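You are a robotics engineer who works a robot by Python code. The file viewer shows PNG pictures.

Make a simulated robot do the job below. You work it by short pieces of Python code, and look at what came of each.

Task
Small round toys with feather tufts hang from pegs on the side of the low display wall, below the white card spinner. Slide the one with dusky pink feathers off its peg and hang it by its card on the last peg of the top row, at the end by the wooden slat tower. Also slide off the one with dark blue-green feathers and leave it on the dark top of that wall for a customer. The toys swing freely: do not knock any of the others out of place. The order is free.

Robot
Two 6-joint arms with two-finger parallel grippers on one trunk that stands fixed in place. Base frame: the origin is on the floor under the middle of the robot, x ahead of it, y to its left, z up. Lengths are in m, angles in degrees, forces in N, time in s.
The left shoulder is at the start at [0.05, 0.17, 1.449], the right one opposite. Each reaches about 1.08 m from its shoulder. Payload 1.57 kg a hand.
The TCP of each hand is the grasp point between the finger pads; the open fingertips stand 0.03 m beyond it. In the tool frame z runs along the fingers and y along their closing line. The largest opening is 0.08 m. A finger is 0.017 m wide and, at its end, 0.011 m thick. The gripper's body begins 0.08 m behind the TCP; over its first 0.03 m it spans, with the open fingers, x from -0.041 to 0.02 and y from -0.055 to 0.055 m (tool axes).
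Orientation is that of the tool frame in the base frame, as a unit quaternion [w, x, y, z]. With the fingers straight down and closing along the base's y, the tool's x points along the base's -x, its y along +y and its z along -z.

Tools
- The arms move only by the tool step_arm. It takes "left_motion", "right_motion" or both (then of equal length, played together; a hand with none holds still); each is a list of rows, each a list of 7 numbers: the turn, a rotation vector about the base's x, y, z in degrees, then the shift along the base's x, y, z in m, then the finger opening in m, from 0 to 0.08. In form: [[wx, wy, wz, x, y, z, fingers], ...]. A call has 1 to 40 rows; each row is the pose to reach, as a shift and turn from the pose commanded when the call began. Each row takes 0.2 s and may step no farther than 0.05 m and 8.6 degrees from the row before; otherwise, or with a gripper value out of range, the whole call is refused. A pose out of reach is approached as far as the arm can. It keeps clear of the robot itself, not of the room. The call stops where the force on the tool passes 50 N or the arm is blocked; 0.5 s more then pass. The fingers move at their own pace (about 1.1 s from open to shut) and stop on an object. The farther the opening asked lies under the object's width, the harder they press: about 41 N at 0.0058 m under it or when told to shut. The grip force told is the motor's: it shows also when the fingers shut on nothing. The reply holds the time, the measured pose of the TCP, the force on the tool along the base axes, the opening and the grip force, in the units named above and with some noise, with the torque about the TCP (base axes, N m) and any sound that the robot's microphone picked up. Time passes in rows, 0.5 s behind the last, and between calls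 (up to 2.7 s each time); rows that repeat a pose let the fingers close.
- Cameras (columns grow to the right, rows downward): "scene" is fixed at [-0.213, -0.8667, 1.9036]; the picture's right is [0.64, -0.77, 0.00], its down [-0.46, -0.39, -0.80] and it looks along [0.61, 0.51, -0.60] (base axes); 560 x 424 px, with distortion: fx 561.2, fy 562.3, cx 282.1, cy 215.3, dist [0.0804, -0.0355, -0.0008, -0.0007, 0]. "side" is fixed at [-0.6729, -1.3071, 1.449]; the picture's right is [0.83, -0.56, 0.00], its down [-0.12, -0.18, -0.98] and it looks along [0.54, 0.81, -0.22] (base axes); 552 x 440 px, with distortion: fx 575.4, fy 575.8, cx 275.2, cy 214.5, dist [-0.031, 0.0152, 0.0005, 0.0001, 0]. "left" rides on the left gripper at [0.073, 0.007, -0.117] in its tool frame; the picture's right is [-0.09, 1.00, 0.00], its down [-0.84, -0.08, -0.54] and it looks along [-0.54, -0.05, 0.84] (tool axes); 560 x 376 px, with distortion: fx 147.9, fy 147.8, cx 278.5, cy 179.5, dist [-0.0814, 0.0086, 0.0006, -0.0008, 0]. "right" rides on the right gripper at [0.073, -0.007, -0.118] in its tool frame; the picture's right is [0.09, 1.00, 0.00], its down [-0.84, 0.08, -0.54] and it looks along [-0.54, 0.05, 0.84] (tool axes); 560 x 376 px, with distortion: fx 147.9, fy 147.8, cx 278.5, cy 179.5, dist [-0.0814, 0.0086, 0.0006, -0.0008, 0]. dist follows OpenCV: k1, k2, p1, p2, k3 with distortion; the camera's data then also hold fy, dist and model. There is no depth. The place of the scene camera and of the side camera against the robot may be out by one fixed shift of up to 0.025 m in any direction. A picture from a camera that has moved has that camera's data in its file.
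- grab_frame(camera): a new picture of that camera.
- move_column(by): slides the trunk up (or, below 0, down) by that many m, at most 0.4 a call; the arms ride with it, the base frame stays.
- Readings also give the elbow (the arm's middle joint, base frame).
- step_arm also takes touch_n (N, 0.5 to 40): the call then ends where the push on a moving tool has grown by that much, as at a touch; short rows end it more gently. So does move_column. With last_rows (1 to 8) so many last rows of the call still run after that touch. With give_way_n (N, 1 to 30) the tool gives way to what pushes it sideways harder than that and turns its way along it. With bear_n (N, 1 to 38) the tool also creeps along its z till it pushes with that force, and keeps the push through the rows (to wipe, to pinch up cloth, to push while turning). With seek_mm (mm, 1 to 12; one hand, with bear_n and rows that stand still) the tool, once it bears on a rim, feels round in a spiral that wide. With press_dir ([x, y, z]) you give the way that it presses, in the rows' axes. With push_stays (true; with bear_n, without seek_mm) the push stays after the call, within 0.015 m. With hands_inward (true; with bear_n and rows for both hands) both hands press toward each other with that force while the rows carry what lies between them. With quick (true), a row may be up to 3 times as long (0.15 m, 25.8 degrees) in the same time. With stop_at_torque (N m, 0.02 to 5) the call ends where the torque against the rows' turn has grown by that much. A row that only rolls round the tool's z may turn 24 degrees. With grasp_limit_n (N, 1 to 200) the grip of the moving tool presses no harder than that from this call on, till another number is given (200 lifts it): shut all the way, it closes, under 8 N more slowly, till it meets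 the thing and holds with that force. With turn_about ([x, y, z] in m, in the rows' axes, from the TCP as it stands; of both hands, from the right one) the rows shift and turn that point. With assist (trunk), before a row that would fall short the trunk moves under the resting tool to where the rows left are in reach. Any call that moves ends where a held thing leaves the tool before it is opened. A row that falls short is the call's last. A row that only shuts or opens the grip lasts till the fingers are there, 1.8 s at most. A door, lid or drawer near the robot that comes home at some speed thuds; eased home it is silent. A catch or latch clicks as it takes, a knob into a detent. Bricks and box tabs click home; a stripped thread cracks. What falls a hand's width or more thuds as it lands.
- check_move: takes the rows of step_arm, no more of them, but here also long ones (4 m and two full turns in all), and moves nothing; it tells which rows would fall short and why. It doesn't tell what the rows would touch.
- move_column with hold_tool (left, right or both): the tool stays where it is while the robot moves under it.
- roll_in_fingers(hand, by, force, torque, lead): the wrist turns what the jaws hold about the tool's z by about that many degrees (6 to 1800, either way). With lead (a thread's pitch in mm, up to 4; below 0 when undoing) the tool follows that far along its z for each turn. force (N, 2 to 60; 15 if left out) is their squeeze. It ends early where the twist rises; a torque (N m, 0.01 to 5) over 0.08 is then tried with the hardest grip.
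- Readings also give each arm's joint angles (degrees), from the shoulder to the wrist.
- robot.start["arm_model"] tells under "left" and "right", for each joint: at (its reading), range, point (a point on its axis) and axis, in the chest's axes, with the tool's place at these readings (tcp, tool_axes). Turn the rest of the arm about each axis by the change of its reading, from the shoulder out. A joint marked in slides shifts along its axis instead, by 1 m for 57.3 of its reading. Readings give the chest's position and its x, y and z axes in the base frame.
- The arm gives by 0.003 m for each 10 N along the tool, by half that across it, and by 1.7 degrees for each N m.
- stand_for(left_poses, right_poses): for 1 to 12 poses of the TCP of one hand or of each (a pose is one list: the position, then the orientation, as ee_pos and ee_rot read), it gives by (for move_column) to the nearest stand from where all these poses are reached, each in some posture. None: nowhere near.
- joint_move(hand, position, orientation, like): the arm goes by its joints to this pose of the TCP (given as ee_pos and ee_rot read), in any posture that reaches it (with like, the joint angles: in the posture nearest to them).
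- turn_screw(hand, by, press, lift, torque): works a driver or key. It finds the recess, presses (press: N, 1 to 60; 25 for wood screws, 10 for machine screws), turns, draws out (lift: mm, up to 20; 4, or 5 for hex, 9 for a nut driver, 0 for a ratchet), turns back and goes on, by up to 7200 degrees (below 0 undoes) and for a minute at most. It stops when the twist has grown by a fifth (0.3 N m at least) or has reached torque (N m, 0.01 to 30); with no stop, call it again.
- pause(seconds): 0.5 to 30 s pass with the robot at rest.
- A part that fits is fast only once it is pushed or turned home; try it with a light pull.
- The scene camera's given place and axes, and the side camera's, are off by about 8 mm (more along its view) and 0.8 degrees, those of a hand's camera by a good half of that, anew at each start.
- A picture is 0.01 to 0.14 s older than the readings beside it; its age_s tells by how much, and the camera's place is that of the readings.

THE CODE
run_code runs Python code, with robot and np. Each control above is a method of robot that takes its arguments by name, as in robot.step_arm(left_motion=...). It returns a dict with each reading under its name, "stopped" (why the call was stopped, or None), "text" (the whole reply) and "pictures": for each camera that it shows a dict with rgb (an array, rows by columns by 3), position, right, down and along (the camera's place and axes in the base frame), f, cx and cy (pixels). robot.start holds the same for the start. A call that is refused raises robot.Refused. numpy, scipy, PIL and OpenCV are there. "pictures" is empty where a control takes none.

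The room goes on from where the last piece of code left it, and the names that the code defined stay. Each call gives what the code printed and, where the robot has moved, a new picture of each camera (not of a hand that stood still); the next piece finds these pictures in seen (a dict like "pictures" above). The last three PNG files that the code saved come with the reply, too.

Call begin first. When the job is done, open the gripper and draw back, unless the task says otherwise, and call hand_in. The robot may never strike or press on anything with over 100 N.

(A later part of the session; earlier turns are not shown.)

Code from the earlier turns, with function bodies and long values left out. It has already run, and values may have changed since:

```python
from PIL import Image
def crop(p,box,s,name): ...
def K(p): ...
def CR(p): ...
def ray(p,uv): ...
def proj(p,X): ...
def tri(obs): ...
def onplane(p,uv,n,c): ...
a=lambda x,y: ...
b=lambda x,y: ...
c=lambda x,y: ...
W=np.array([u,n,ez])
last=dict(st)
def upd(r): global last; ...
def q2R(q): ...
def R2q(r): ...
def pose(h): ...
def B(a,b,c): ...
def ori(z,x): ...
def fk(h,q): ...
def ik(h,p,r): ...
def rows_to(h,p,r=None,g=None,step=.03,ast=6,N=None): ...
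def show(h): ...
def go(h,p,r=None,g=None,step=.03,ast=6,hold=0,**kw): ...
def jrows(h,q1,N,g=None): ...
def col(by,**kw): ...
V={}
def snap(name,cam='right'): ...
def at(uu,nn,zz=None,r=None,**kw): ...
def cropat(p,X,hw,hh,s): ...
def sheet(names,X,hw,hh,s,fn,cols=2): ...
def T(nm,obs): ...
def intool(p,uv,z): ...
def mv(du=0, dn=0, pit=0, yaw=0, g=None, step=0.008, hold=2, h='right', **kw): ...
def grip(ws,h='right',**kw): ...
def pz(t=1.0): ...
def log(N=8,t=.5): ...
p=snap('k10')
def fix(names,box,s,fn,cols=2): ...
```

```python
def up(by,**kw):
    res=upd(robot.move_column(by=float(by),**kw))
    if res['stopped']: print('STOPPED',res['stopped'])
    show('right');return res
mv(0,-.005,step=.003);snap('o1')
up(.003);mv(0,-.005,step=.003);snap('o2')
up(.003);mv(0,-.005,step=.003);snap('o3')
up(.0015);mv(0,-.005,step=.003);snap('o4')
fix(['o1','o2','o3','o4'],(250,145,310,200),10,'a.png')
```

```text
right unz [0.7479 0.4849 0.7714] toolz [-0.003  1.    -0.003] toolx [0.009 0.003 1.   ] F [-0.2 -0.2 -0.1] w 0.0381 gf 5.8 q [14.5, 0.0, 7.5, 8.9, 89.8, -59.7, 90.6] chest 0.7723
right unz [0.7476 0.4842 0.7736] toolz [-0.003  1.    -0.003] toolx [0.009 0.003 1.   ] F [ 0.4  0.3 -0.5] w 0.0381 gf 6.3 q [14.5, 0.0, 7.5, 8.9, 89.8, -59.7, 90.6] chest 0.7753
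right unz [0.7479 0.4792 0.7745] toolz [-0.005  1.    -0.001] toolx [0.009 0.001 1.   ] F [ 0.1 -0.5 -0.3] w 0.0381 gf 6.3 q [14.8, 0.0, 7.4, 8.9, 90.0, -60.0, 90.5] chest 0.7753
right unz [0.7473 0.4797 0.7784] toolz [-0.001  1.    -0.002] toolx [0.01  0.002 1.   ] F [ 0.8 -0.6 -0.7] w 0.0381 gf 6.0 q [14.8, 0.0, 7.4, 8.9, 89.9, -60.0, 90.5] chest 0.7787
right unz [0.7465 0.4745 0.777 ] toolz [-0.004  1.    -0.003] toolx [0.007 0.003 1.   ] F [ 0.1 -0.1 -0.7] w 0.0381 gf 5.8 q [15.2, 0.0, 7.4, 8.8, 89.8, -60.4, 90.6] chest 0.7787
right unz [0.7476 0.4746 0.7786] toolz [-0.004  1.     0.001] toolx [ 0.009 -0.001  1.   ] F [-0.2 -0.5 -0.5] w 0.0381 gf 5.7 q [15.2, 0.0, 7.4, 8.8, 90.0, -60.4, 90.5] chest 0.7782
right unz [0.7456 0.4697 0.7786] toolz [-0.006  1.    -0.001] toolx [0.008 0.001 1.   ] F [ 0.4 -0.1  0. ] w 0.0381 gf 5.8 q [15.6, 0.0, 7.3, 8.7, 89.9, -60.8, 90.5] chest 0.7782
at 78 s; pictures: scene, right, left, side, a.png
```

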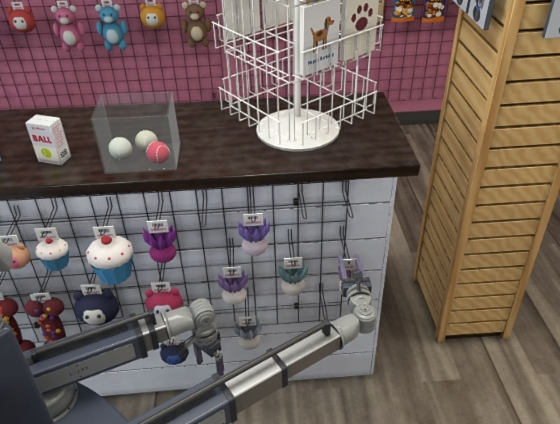

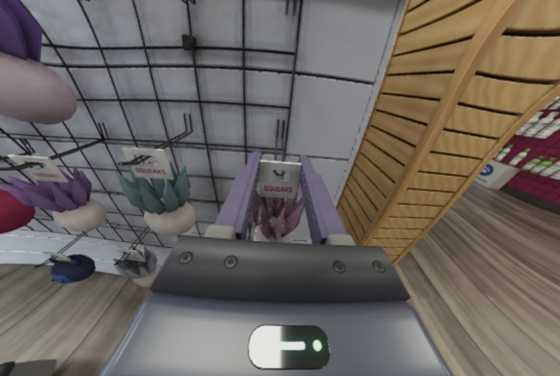

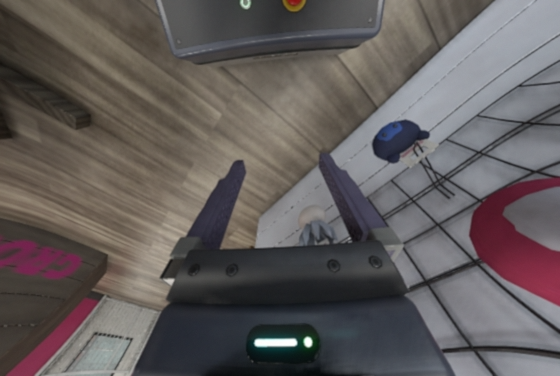

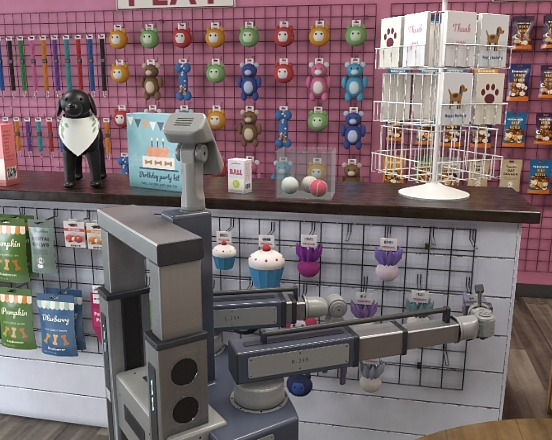

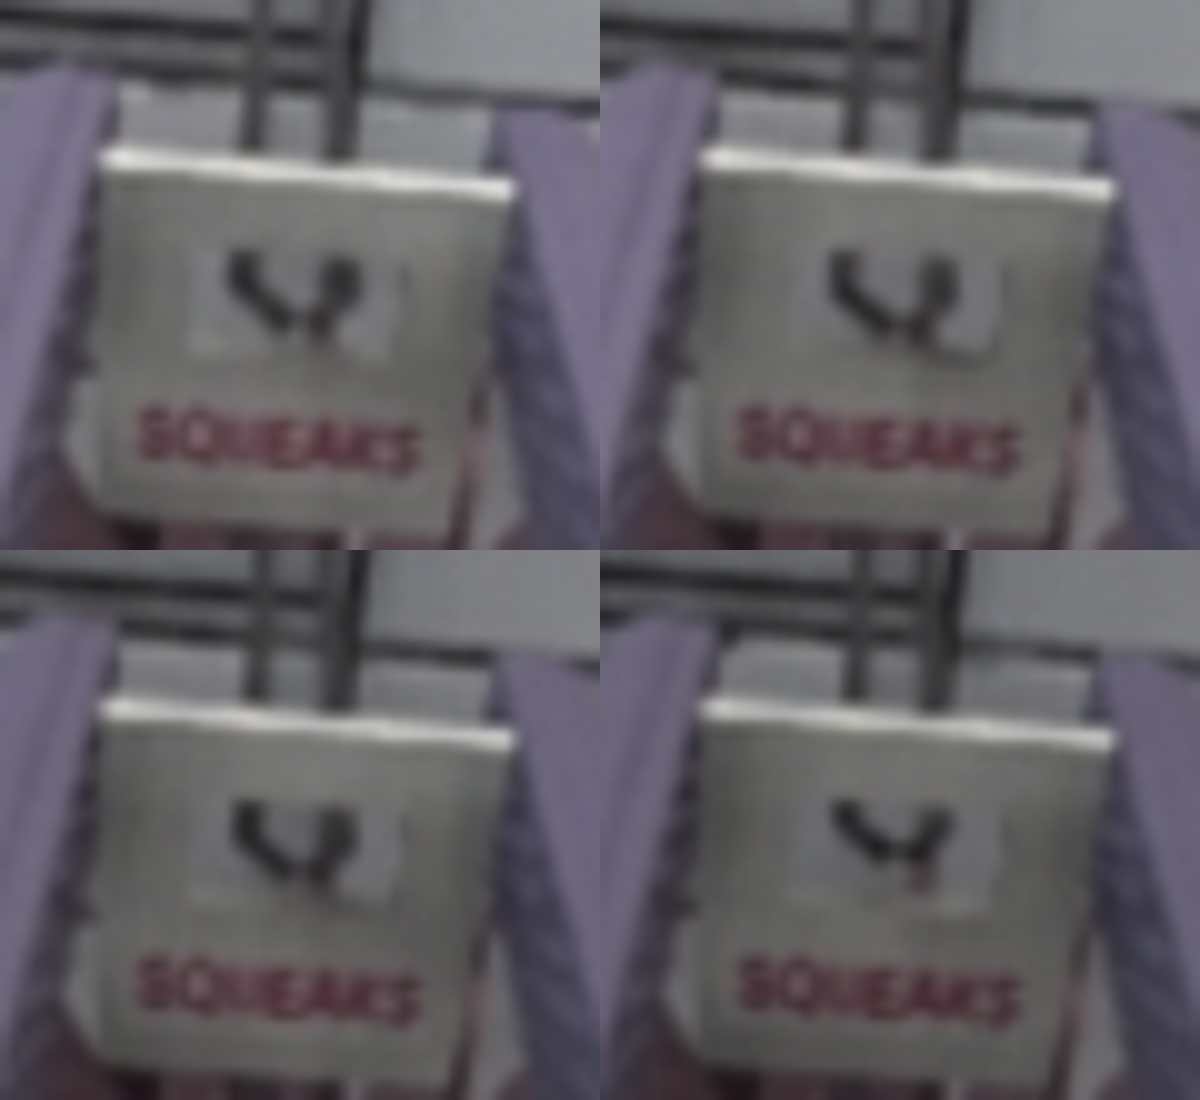

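```python
mv(0,-.01,step=.003);snap('o5')
mv(0,-.015,step=.004);snap('o6')
mv(0,-.045,step=.006);snap('o7')
fix(['o4','o5','o6','o7'],(250,115,310,200),7,'a.png',cols=4)
crop(snap('s','scene'),(300,230,400,330),10,'b.png')
```

```text
right unz [0.7478 0.4574 0.7778] toolz [-0.003  1.    -0.001] toolx [0.008 0.001 1.   ] F [ 0.4  0.1 -0.6] w 0.0381 gf 6.3 q [16.3, 0.0, 7.2, 8.6, 89.9, -61.6, 90.5] chest 0.7782
right unz [0.7462 0.4454 0.7784] toolz [-0.001  1.    -0.002] toolx [0.01  0.002 1.   ] F [-0.5 -0.4 -0.9] w 0.0381 gf 6.3 q [17.4, 0.0, 7.0, 8.4, 89.9, -62.6, 90.5] chest 0.7782
right unz [0.7467 0.4006 0.7786] toolz [-0.003  1.    -0.003] toolx [0.009 0.003 1.   ] F [-0.5 -0.4 -0.7] w 0.0381 gf 6.0 q [20.8, 0.0, 6.4, 7.8, 89.8, -66.1, 90.5] chest 0.7782
at 83 s; pictures: scene, right, side, a.png, b.png
```

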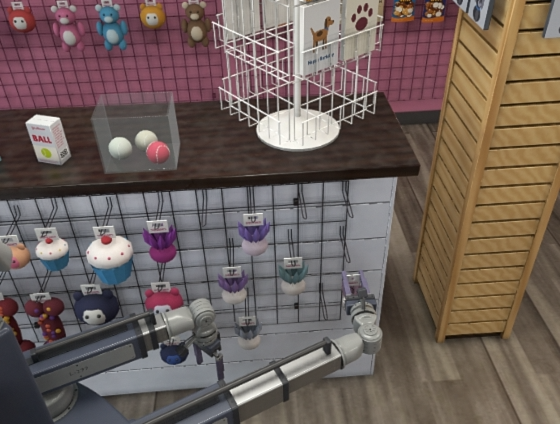

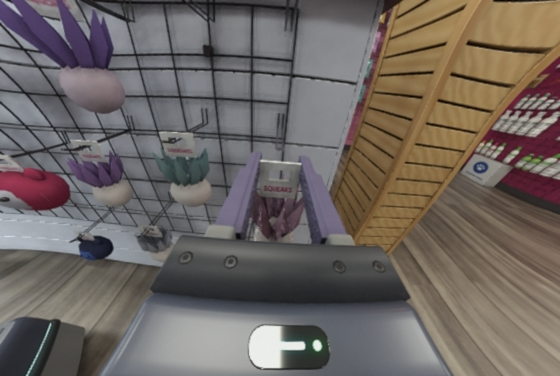

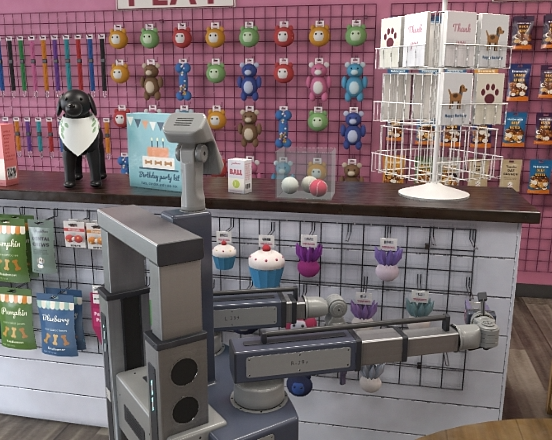

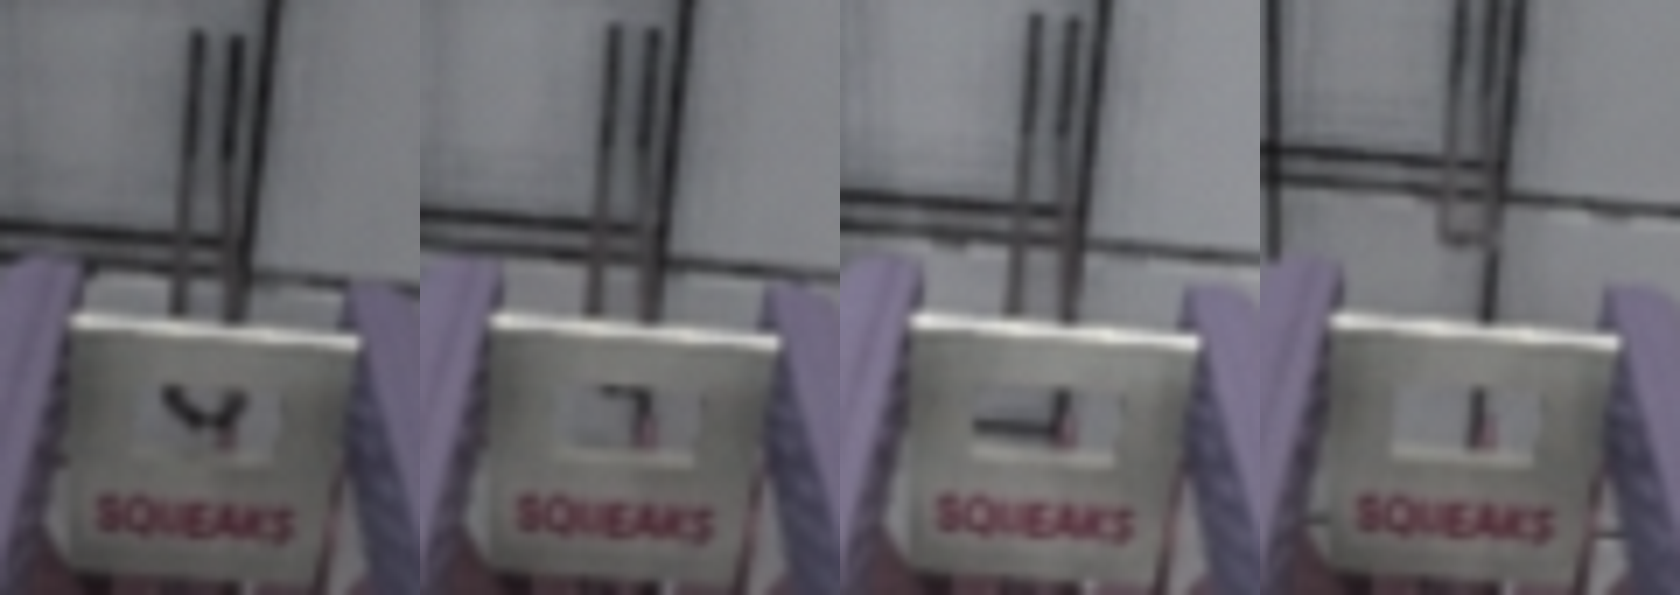

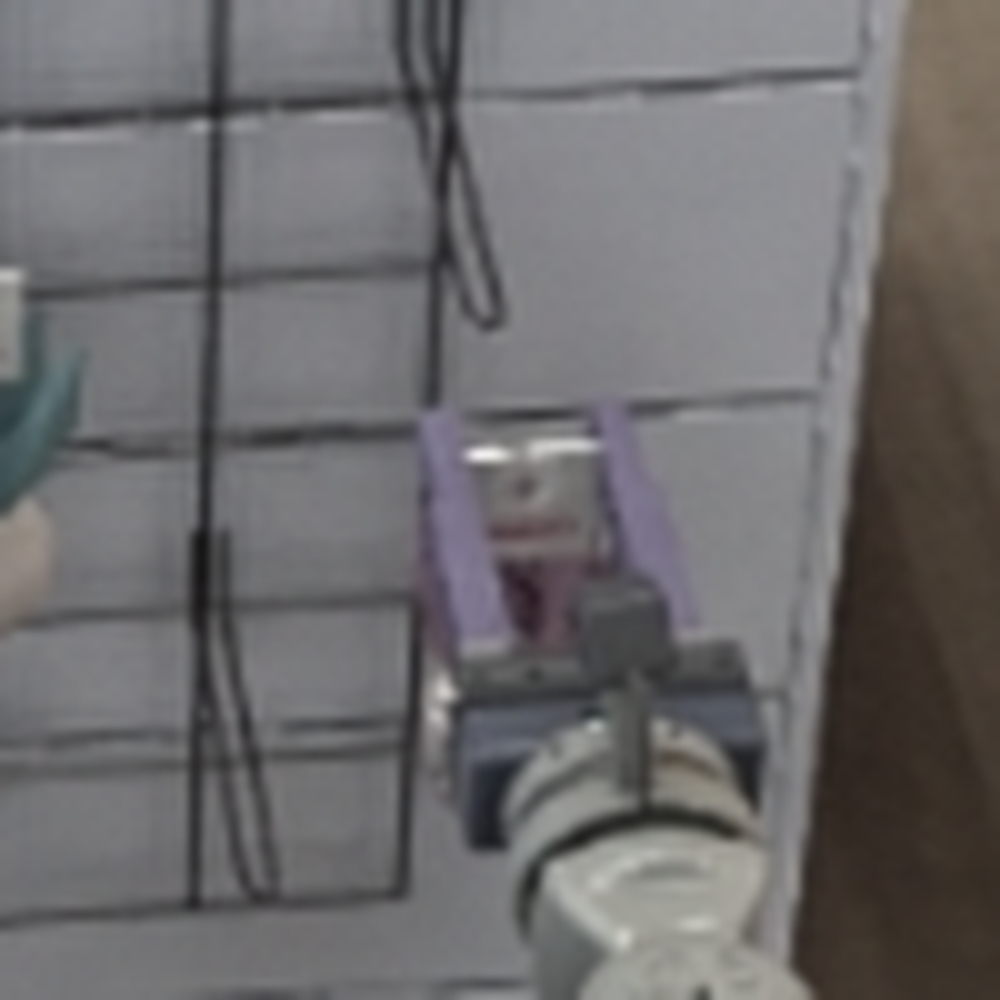

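```python
up(.172,touch_n=10);pz(1);snap('t7')
fix(['o7','t7'],(250,105,310,200),10,'a.png')
```

```text
right unz [0.7459 0.3987 0.9495] toolz [-0.005  1.    -0.001] toolx [0.009 0.001 1.   ] F [-0.4 -0.4  0. ] w 0.0381 gf 6.1 q [20.9, 0.0, 6.4, 7.7, 89.9, -66.1, 90.5] chest 0.9505
right unz [0.7459 0.3987 0.9495] toolz [-0.005  1.    -0.001] toolx [0.009 0.001 1.   ] F [ 0.1 -0.4 -0.3] w 0.0381 gf 6.4 q [20.9, 0.0, 6.4, 7.7, 89.9, -66.1, 90.5] chest 0.9505
torque [0.0212 0.0212 0.02  ]
at 95 s; pictures: scene, right, left, side, a.png
```

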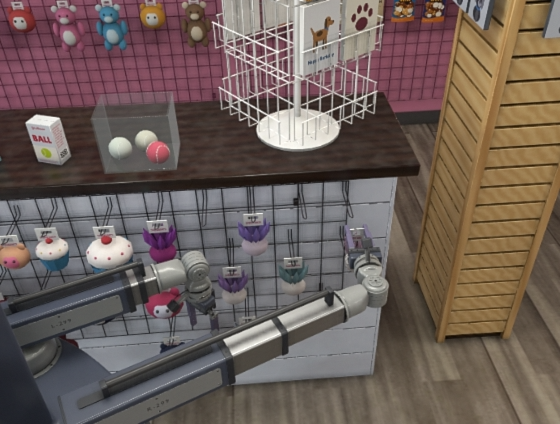

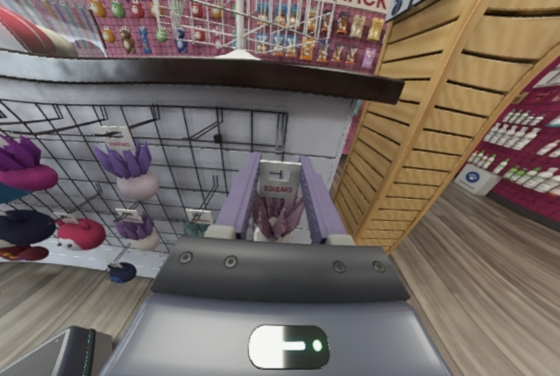

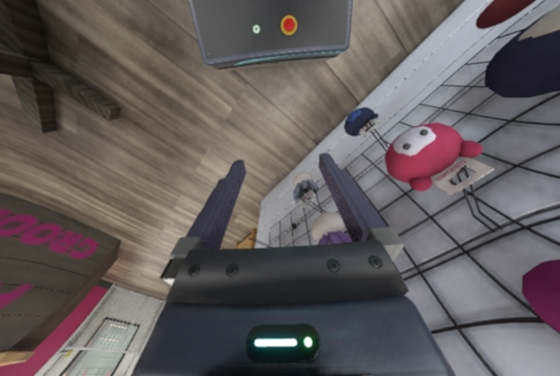

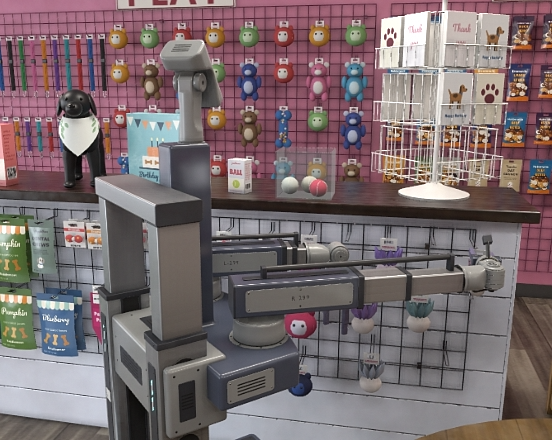

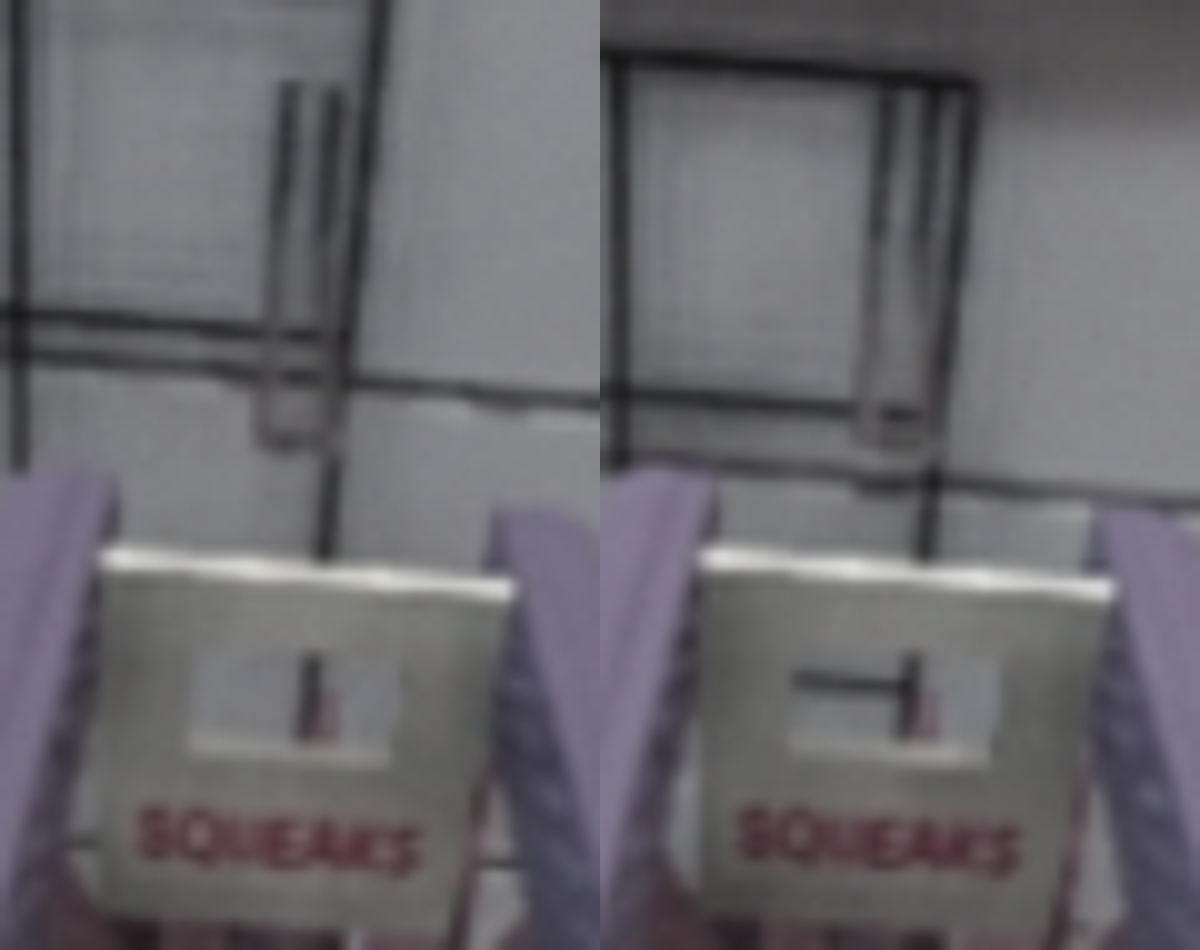

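```python
mv(0,.045,step=.006);snap('t6')
mv(0,.015,step=.004);snap('t5')
mv(0,.007,step=.003,touch_n=3);snap('t4')
fix(['o6','o5','o4','t6','t5','t4'],(250,120,310,200),7,'a.png',cols=3)
```

```text
right unz [0.7451 0.4453 0.9518] toolz [-0.005  1.    -0.001] toolx [0.009 0.001 1.   ] F [-1.1  0.  -0.1] w 0.0381 gf 6.2 q [17.3, 0.0, 7.0, 8.3, 90.0, -62.5, 90.5] chest 0.9505
right unz [0.7449 0.4603 0.9519] toolz [-0.005  1.     0.002] toolx [ 0.008 -0.002  1.   ] F [ 0.2 -0.1 -0.6] w 0.0381 gf 5.9 q [16.2, 0.0, 7.2, 8.5, 90.2, -61.5, 90.4] chest 0.9505
right unz [0.7454 0.467  0.9503] toolz [-0.005  1.    -0.001] toolx [0.009 0.001 1.   ] F [-0.3  0.3 -1.1] w 0.0381 gf 5.6 q [15.6, 0.0, 7.3, 8.6, 90.0, -60.8, 90.5] chest 0.9505
at 100 s; pictures: scene, right, side, a.png
```

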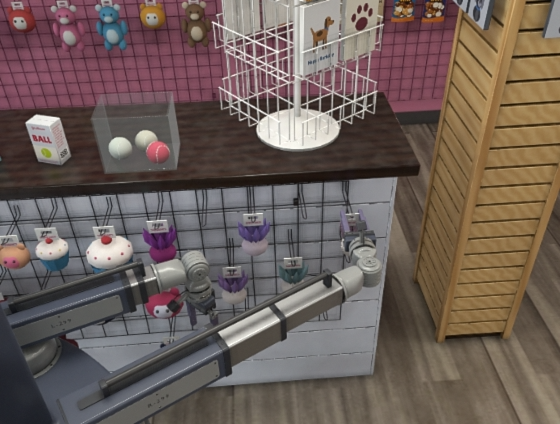

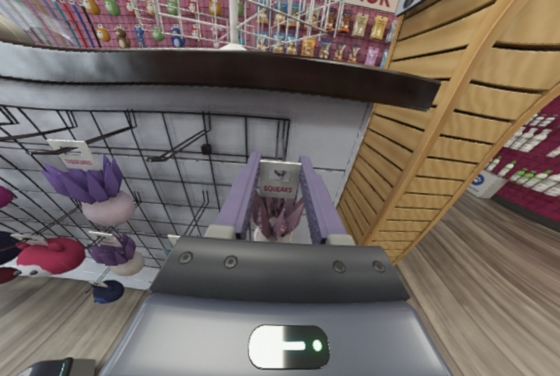

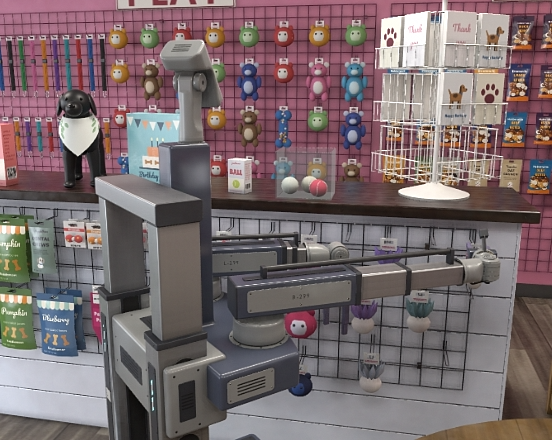

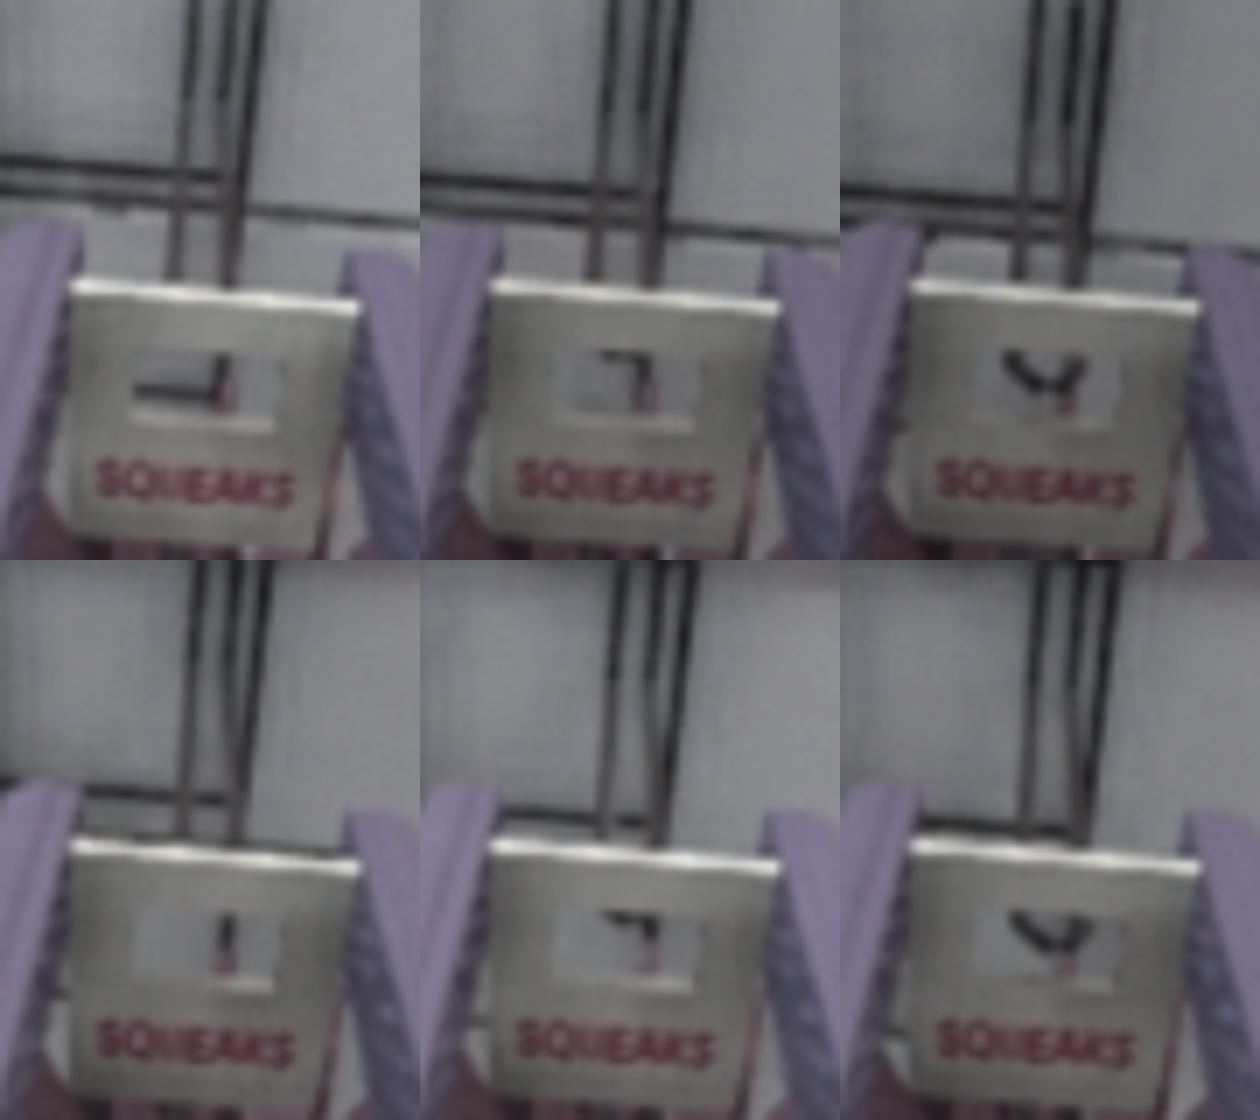

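```python
mv(.001,.007,step=.003,touch_n=3);snap('t3')
up(-.003);mv(0,.005,step=.003,touch_n=3);snap('t2')
up(-.003);mv(0,.005,step=.003,touch_n=3);snap('t1')
mv(0,.005,step=.003,touch_n=3);snap('t0')
fix(['o3','o2','o1','k12','t3','t2','t1','t0'],(255,150,305,200),8,'a.png',cols=4)
```

```text
right unz [0.747  0.4742 0.95  ] toolz [-0.003  1.     0.   ] toolx [ 0.008 -0.     1.   ] F [-0.4 -0.1 -1.4] w 0.0381 gf 6.1 q [15.2, 0.0, 7.4, 8.7, 90.0, -60.4, 90.5] chest 0.9505
right unz [0.7471 0.475  0.9484] toolz [-0.001  1.    -0.002] toolx [0.007 0.002 1.   ] F [ 0.4  0.5 -1.4] w 0.0381 gf 6.1 q [15.2, 0.0, 7.4, 8.7, 89.9, -60.4, 90.5] chest 0.948
right unz [0.7473 0.4801 0.9473] toolz [-0.003  1.    -0.003] toolx [0.009 0.003 1.   ] F [-0.4 -0.2 -1. ] w 0.0381 gf 6.0 q [14.8, 0.0, 7.5, 8.8, 89.8, -60.0, 90.6] chest 0.948
right unz [0.7472 0.4792 0.9451] toolz [-0.003  1.    -0.003] toolx [0.009 0.003 1.   ] F [-0.8 -0.2 -0.4] w 0.0381 gf 6.2 q [14.8, 0.0, 7.5, 8.8, 89.8, -60.0, 90.6] chest 0.9465
right unz [0.7468 0.4853 0.9445] toolz [-0.003  1.    -0.005] toolx [0.01  0.005 1.   ] F [ 0.1 -0.2 -0.6] w 0.0381 gf 6.6 q [14.4, 0.0, 7.6, 8.9, 89.7, -59.7, 90.6] chest 0.9465
right unz [0.7479 0.4891 0.9431] toolz [-0.006  1.    -0.004] toolx [0.009 0.004 1.   ] F [-0.4  0.9 -1. ] w 0.0381 gf 5.9 q [14.1, 0.0, 7.7, 9.0, 89.7, -59.4, 90.6] chest 0.9465
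at 106 s; pictures: scene, right, left, side, a.png
```

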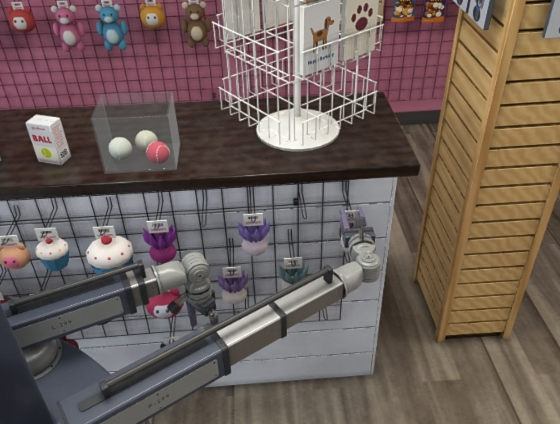

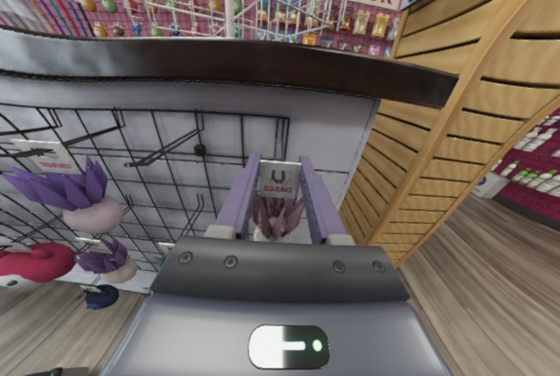

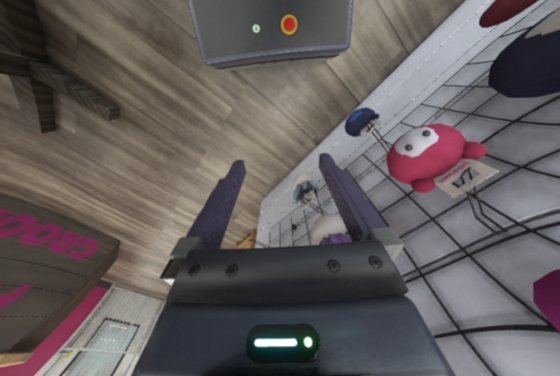

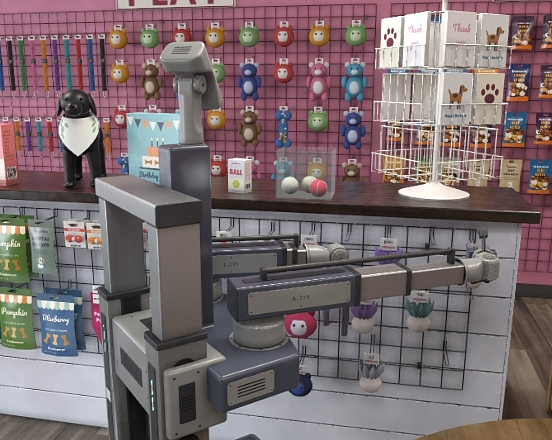

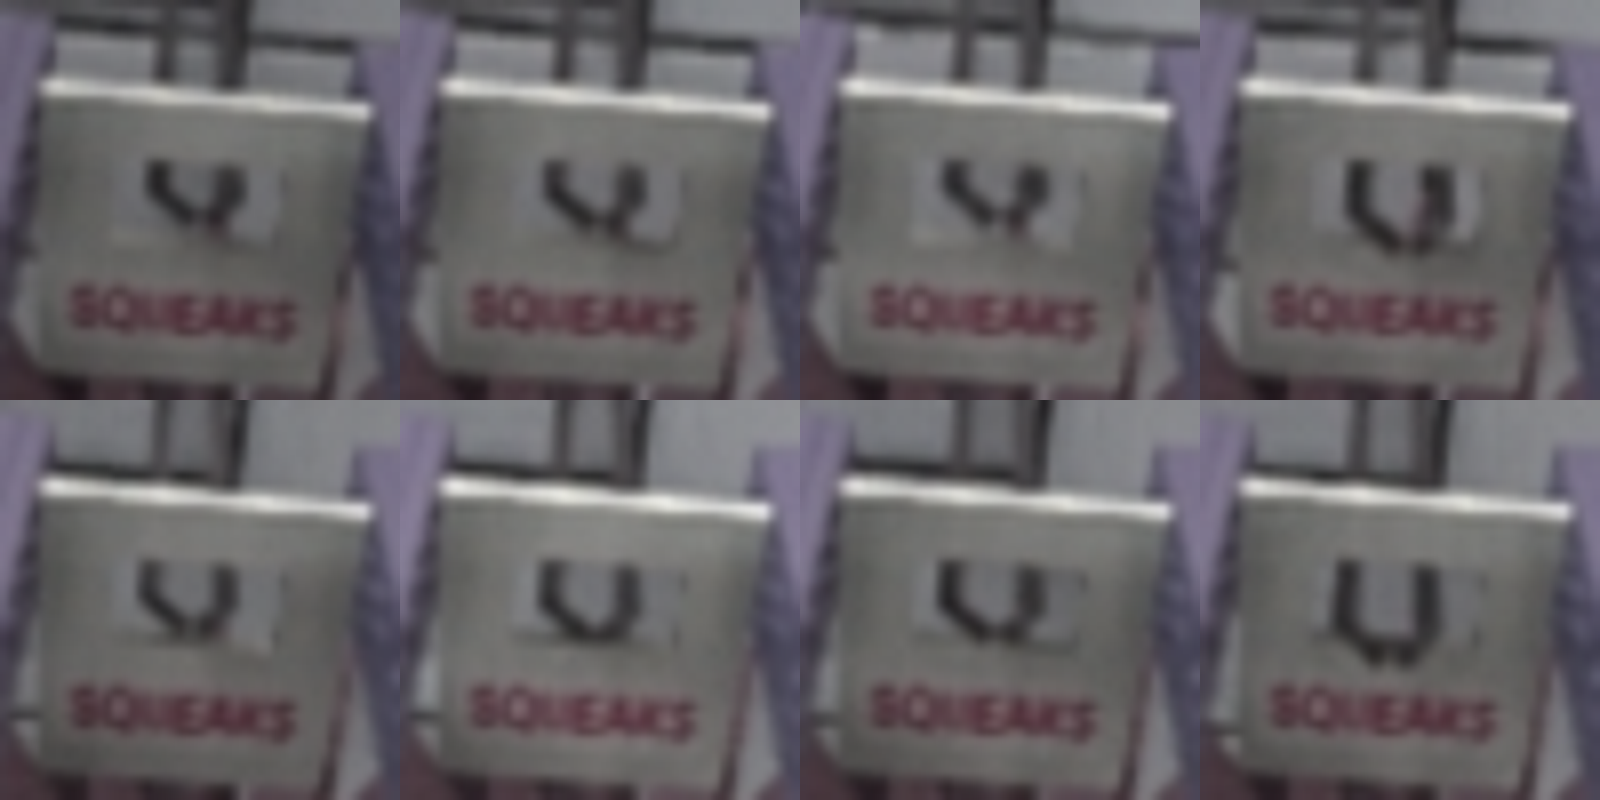

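```python
mv(0,.015,step=.003,touch_n=3);snap('h1')
mv(0,.015,step=.003,touch_n=3);snap('h2')
up(-.004);snap('h3')
fix(['h1','h2','h3'],(250,140,310,220),8,'a.png',cols=3)
```

```text
right unz [0.7476 0.5037 0.9442] toolz [-0.005  1.    -0.004] toolx [0.008 0.004 1.   ] F [-0.3  0.1 -0.6] w 0.0381 gf 6.0 q [13.1, 0.0, 7.9, 9.2, 89.7, -58.3, 90.6] chest 0.9465
right unz [0.7469 0.5189 0.9446] toolz [-0.005  1.    -0.004] toolx [0.008 0.004 1.   ] F [-0.8  0.6 -0.3] w 0.0381 gf 5.9 q [12.0, 0.0, 8.1, 9.4, 89.7, -57.3, 90.6] chest 0.9465
right unz [0.7476 0.5194 0.9399] toolz [-0.005  1.    -0.001] toolx [0.009 0.001 1.   ] F [-0.1  0.4  0. ] w 0.0381 gf 6.6 q [12.0, 0.0, 8.1, 9.4, 89.9, -57.3, 90.5] chest 0.941
at 110 s; pictures: scene, right, left, side, a.png
```

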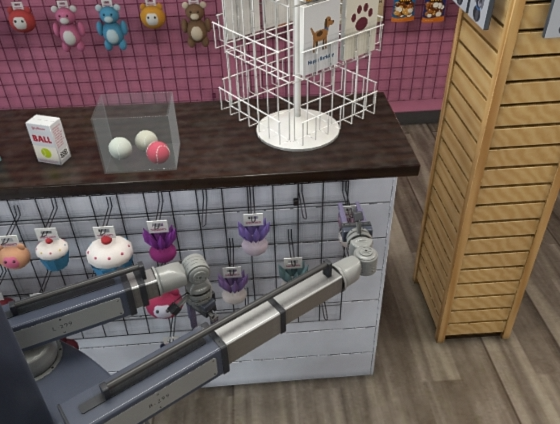

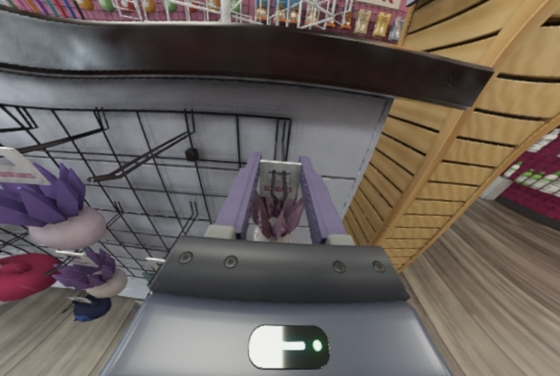

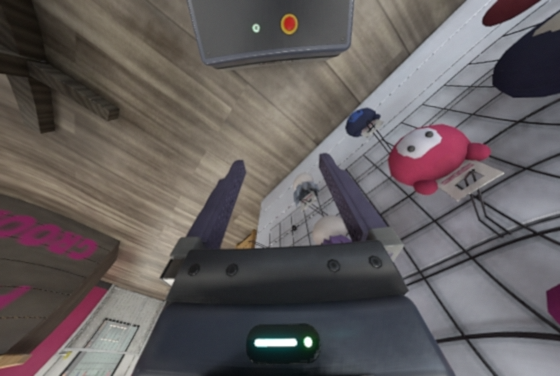

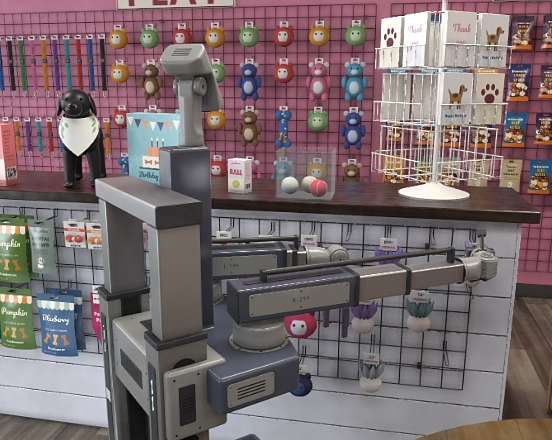

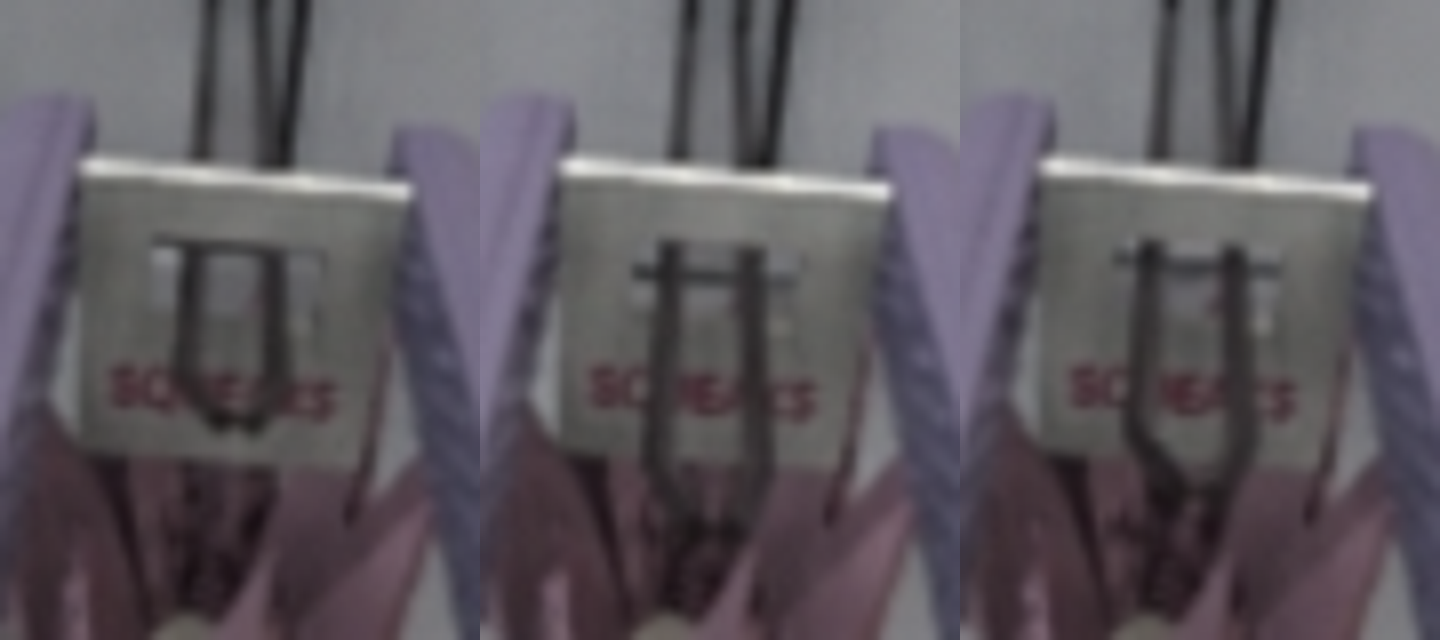

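```python
grip([.044,.05,.056,.062,.07,.08,.08]);pz(1);snap('h4')
mv(0,-.05,step=.008);mv(0,-.09,step=.015);pz(1);p=snap('h5')
fix(['h4','h5'],(220,110,340,240),5,'a.png')
```

```text
right unz [0.7475 0.5181 0.9412] toolz [-0.003  1.     0.   ] toolx [ 0.008 -0.     1.   ] F [-0.3 -0.4 -0.7] w 0.0802 gf 0.0 q [12.1, 0.0, 8.1, 9.4, 89.9, -57.3, 90.5] chest 0.9412
right unz [0.7469 0.5182 0.9409] toolz [-0.004  1.    -0.002] toolx [0.01  0.002 1.   ] F [-0.3  0.3  0.5] w 0.0802 gf 0.1 q [12.1, 0.0, 8.1, 9.4, 89.9, -57.3, 90.5] chest 0.9412
torque [-0.0071 -0.0071  0.01  ]
right unz [0.7466 0.4682 0.9406] toolz [-0.004  1.    -0.002] toolx [0.01  0.002 1.   ] F [-0.7 -0.3 -0.5] w 0.0802 gf 0.0 q [15.6, 0.0, 7.4, 8.6, 89.9, -60.8, 90.5] chest 0.9412
right unz [0.7461 0.3784 0.9403] toolz [-0.005  1.    -0.002] toolx [0.007 0.002 1.   ] F [0.4 0.1 0. ] w 0.0802 gf 0.0 q [22.6, 0.0, 6.2, 7.5, 89.8, -67.8, 90.5] chest 0.9412
right unz [0.7461 0.3785 0.9403] toolz [-0.005  1.    -0.003] toolx [0.011 0.003 1.   ] F [-0.4 -0.7  0.4] w 0.0802 gf 0.1 q [22.6, 0.0, 6.2, 7.5, 89.8, -67.8, 90.5] chest 0.9412
torque [ 0.0141  0.0283 -0.02  ]
at 118 s; pictures: scene, right, side, a.png
```

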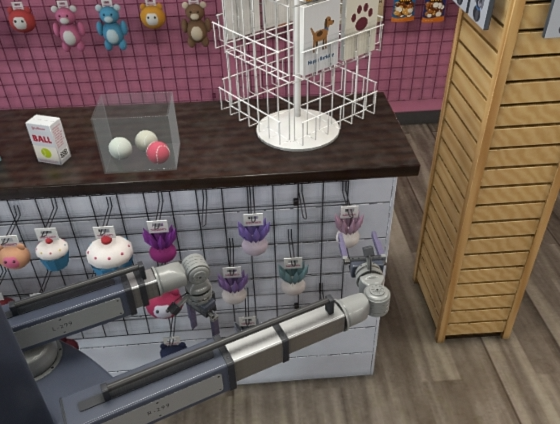

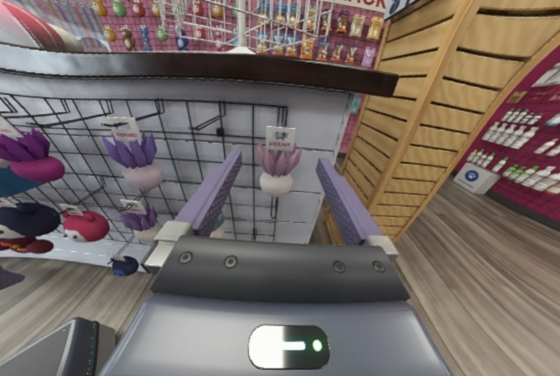

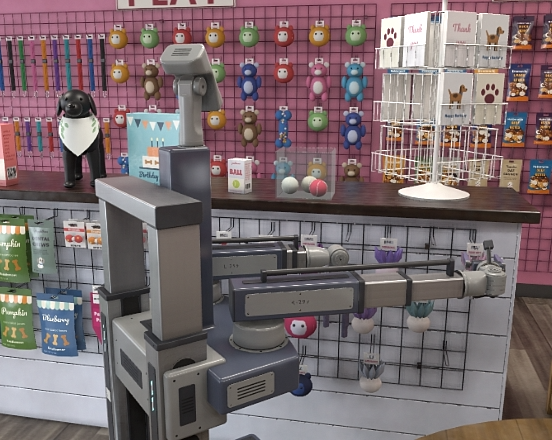

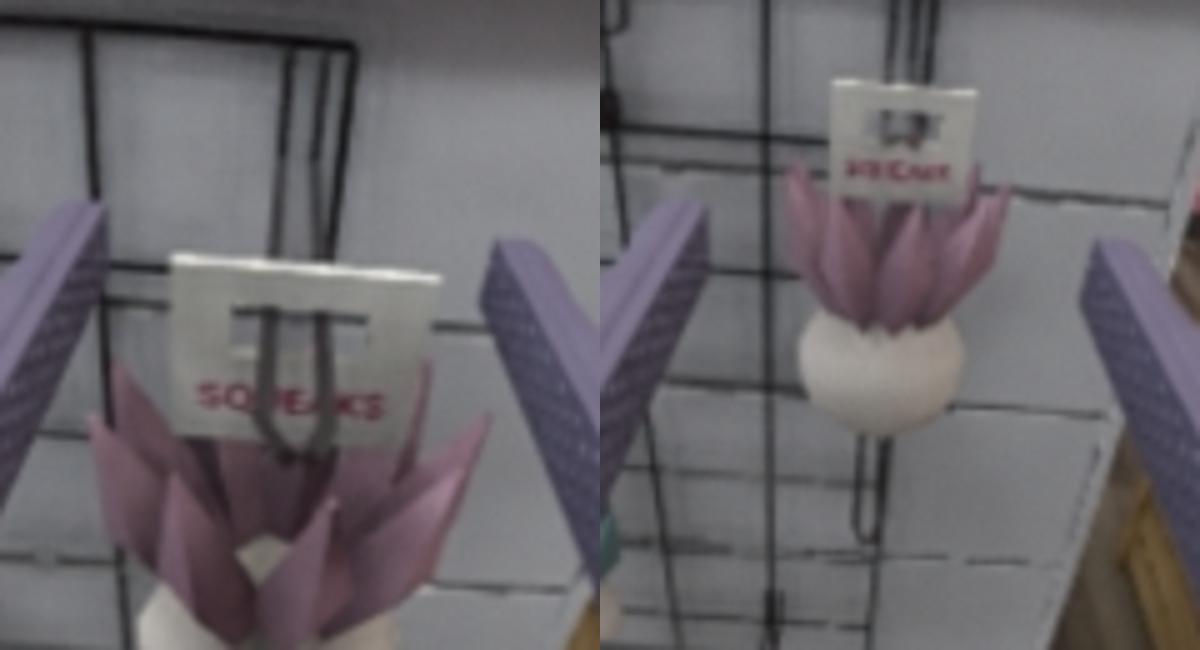

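```python
def to(uu,nn,**kw):
    c=W@pose('right')[0];return mv(uu-c[0],nn-c[1],**kw)
def toz(z,**kw): return up(z-pose('right')[0][2],**kw)
to(.577,.40,step=.025);toz(.70)
to(.577,.42,step=.02);snap('g1')
to(.635,.42,step=.02);snap('g3')
to(.53,.42,step=.02);snap('g2')
to(.577,.42,step=.02);toz(.764);pz(.5);snap('g0')
sg=sheet(['g0','g1','g2','g3'],B(.577,.51,.73),60,54,5,'a.png')
```

```text
right unz [0.5789 0.3997 0.9401] toolz [-0.004  1.    -0.003] toolx [0.007 0.003 1.   ] F [-0.6  0.2  0.4] w 0.0802 gf 0.1 q [13.0, 0.0, 2.3, 3.5, 89.7, -58.2, 90.6] chest 0.9412
right unz [0.5798 0.3997 0.7001] toolz [-0.003  1.    -0.004] toolx [0.009 0.004 1.   ] F [ 0.  -0.1  0.8] w 0.0802 gf 0.0 q [13.0, 0.0, 2.3, 3.5, 89.7, -58.3, 90.6] chest 0.7004
right unz [0.5764 0.4219 0.7001] toolz [-0.006  1.    -0.004] toolx [0.009 0.004 1.   ] F [ 0.1 -0.   0.5] w 0.0802 gf 0.1 q [10.8, 0.0, 2.6, 3.7, 89.7, -56.1, 90.6] chest 0.7007
right unz [0.6346 0.4178 0.7018] toolz [-0.007  1.    -0.004] toolx [0.008 0.004 1.   ] F [ 0.4 -0.1 -0.1] w 0.0802 gf 0.1 q [14.5, 0.0, 3.9, 5.1, 89.8, -59.8, 90.6] chest 0.7007
right unz [0.5298 0.419  0.7015] toolz [-0.005  1.    -0.004] toolx [0.008 0.004 1.   ] F [ 0.1  1.4 -0.4] w 0.0802 gf 0.2 q [7.9, 0.0, 1.4, 2.6, 89.7, -53.1, 90.6] chest 0.7007
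right unz [0.5777 0.4212 0.7016] toolz [-0.005  1.    -0.004] toolx [0.008 0.004 1.   ] F [ 0.9  0.1 -0.4] w 0.0802 gf 0.1 q [10.9, 0.0, 2.6, 3.7, 89.8, -56.2, 90.6] chest 0.7007
right unz [0.5778 0.4202 0.7639] toolz [-0.001  1.    -0.003] toolx [0.007 0.003 1.   ] F [ 0.5 -0.6 -0.2] w 0.0802 gf 0.1 q [11.0, 0.0, 2.6, 3.7, 89.7, -56.2, 90.6] chest 0.7641
right unz [0.5779 0.4201 0.7641] toolz [-0.006  1.    -0.004] toolx [0.009 0.004 1.   ] F [-0.8 -0.1  0. ] w 0.0802 gf 0.2 q [11.0, 0.0, 2.6, 3.7, 89.8, -56.2, 90.6] chest 0.7641
torque [-0.0283 -0.      0.03  ]
at 131 s; pictures: scene, right, left, side, a.png
```

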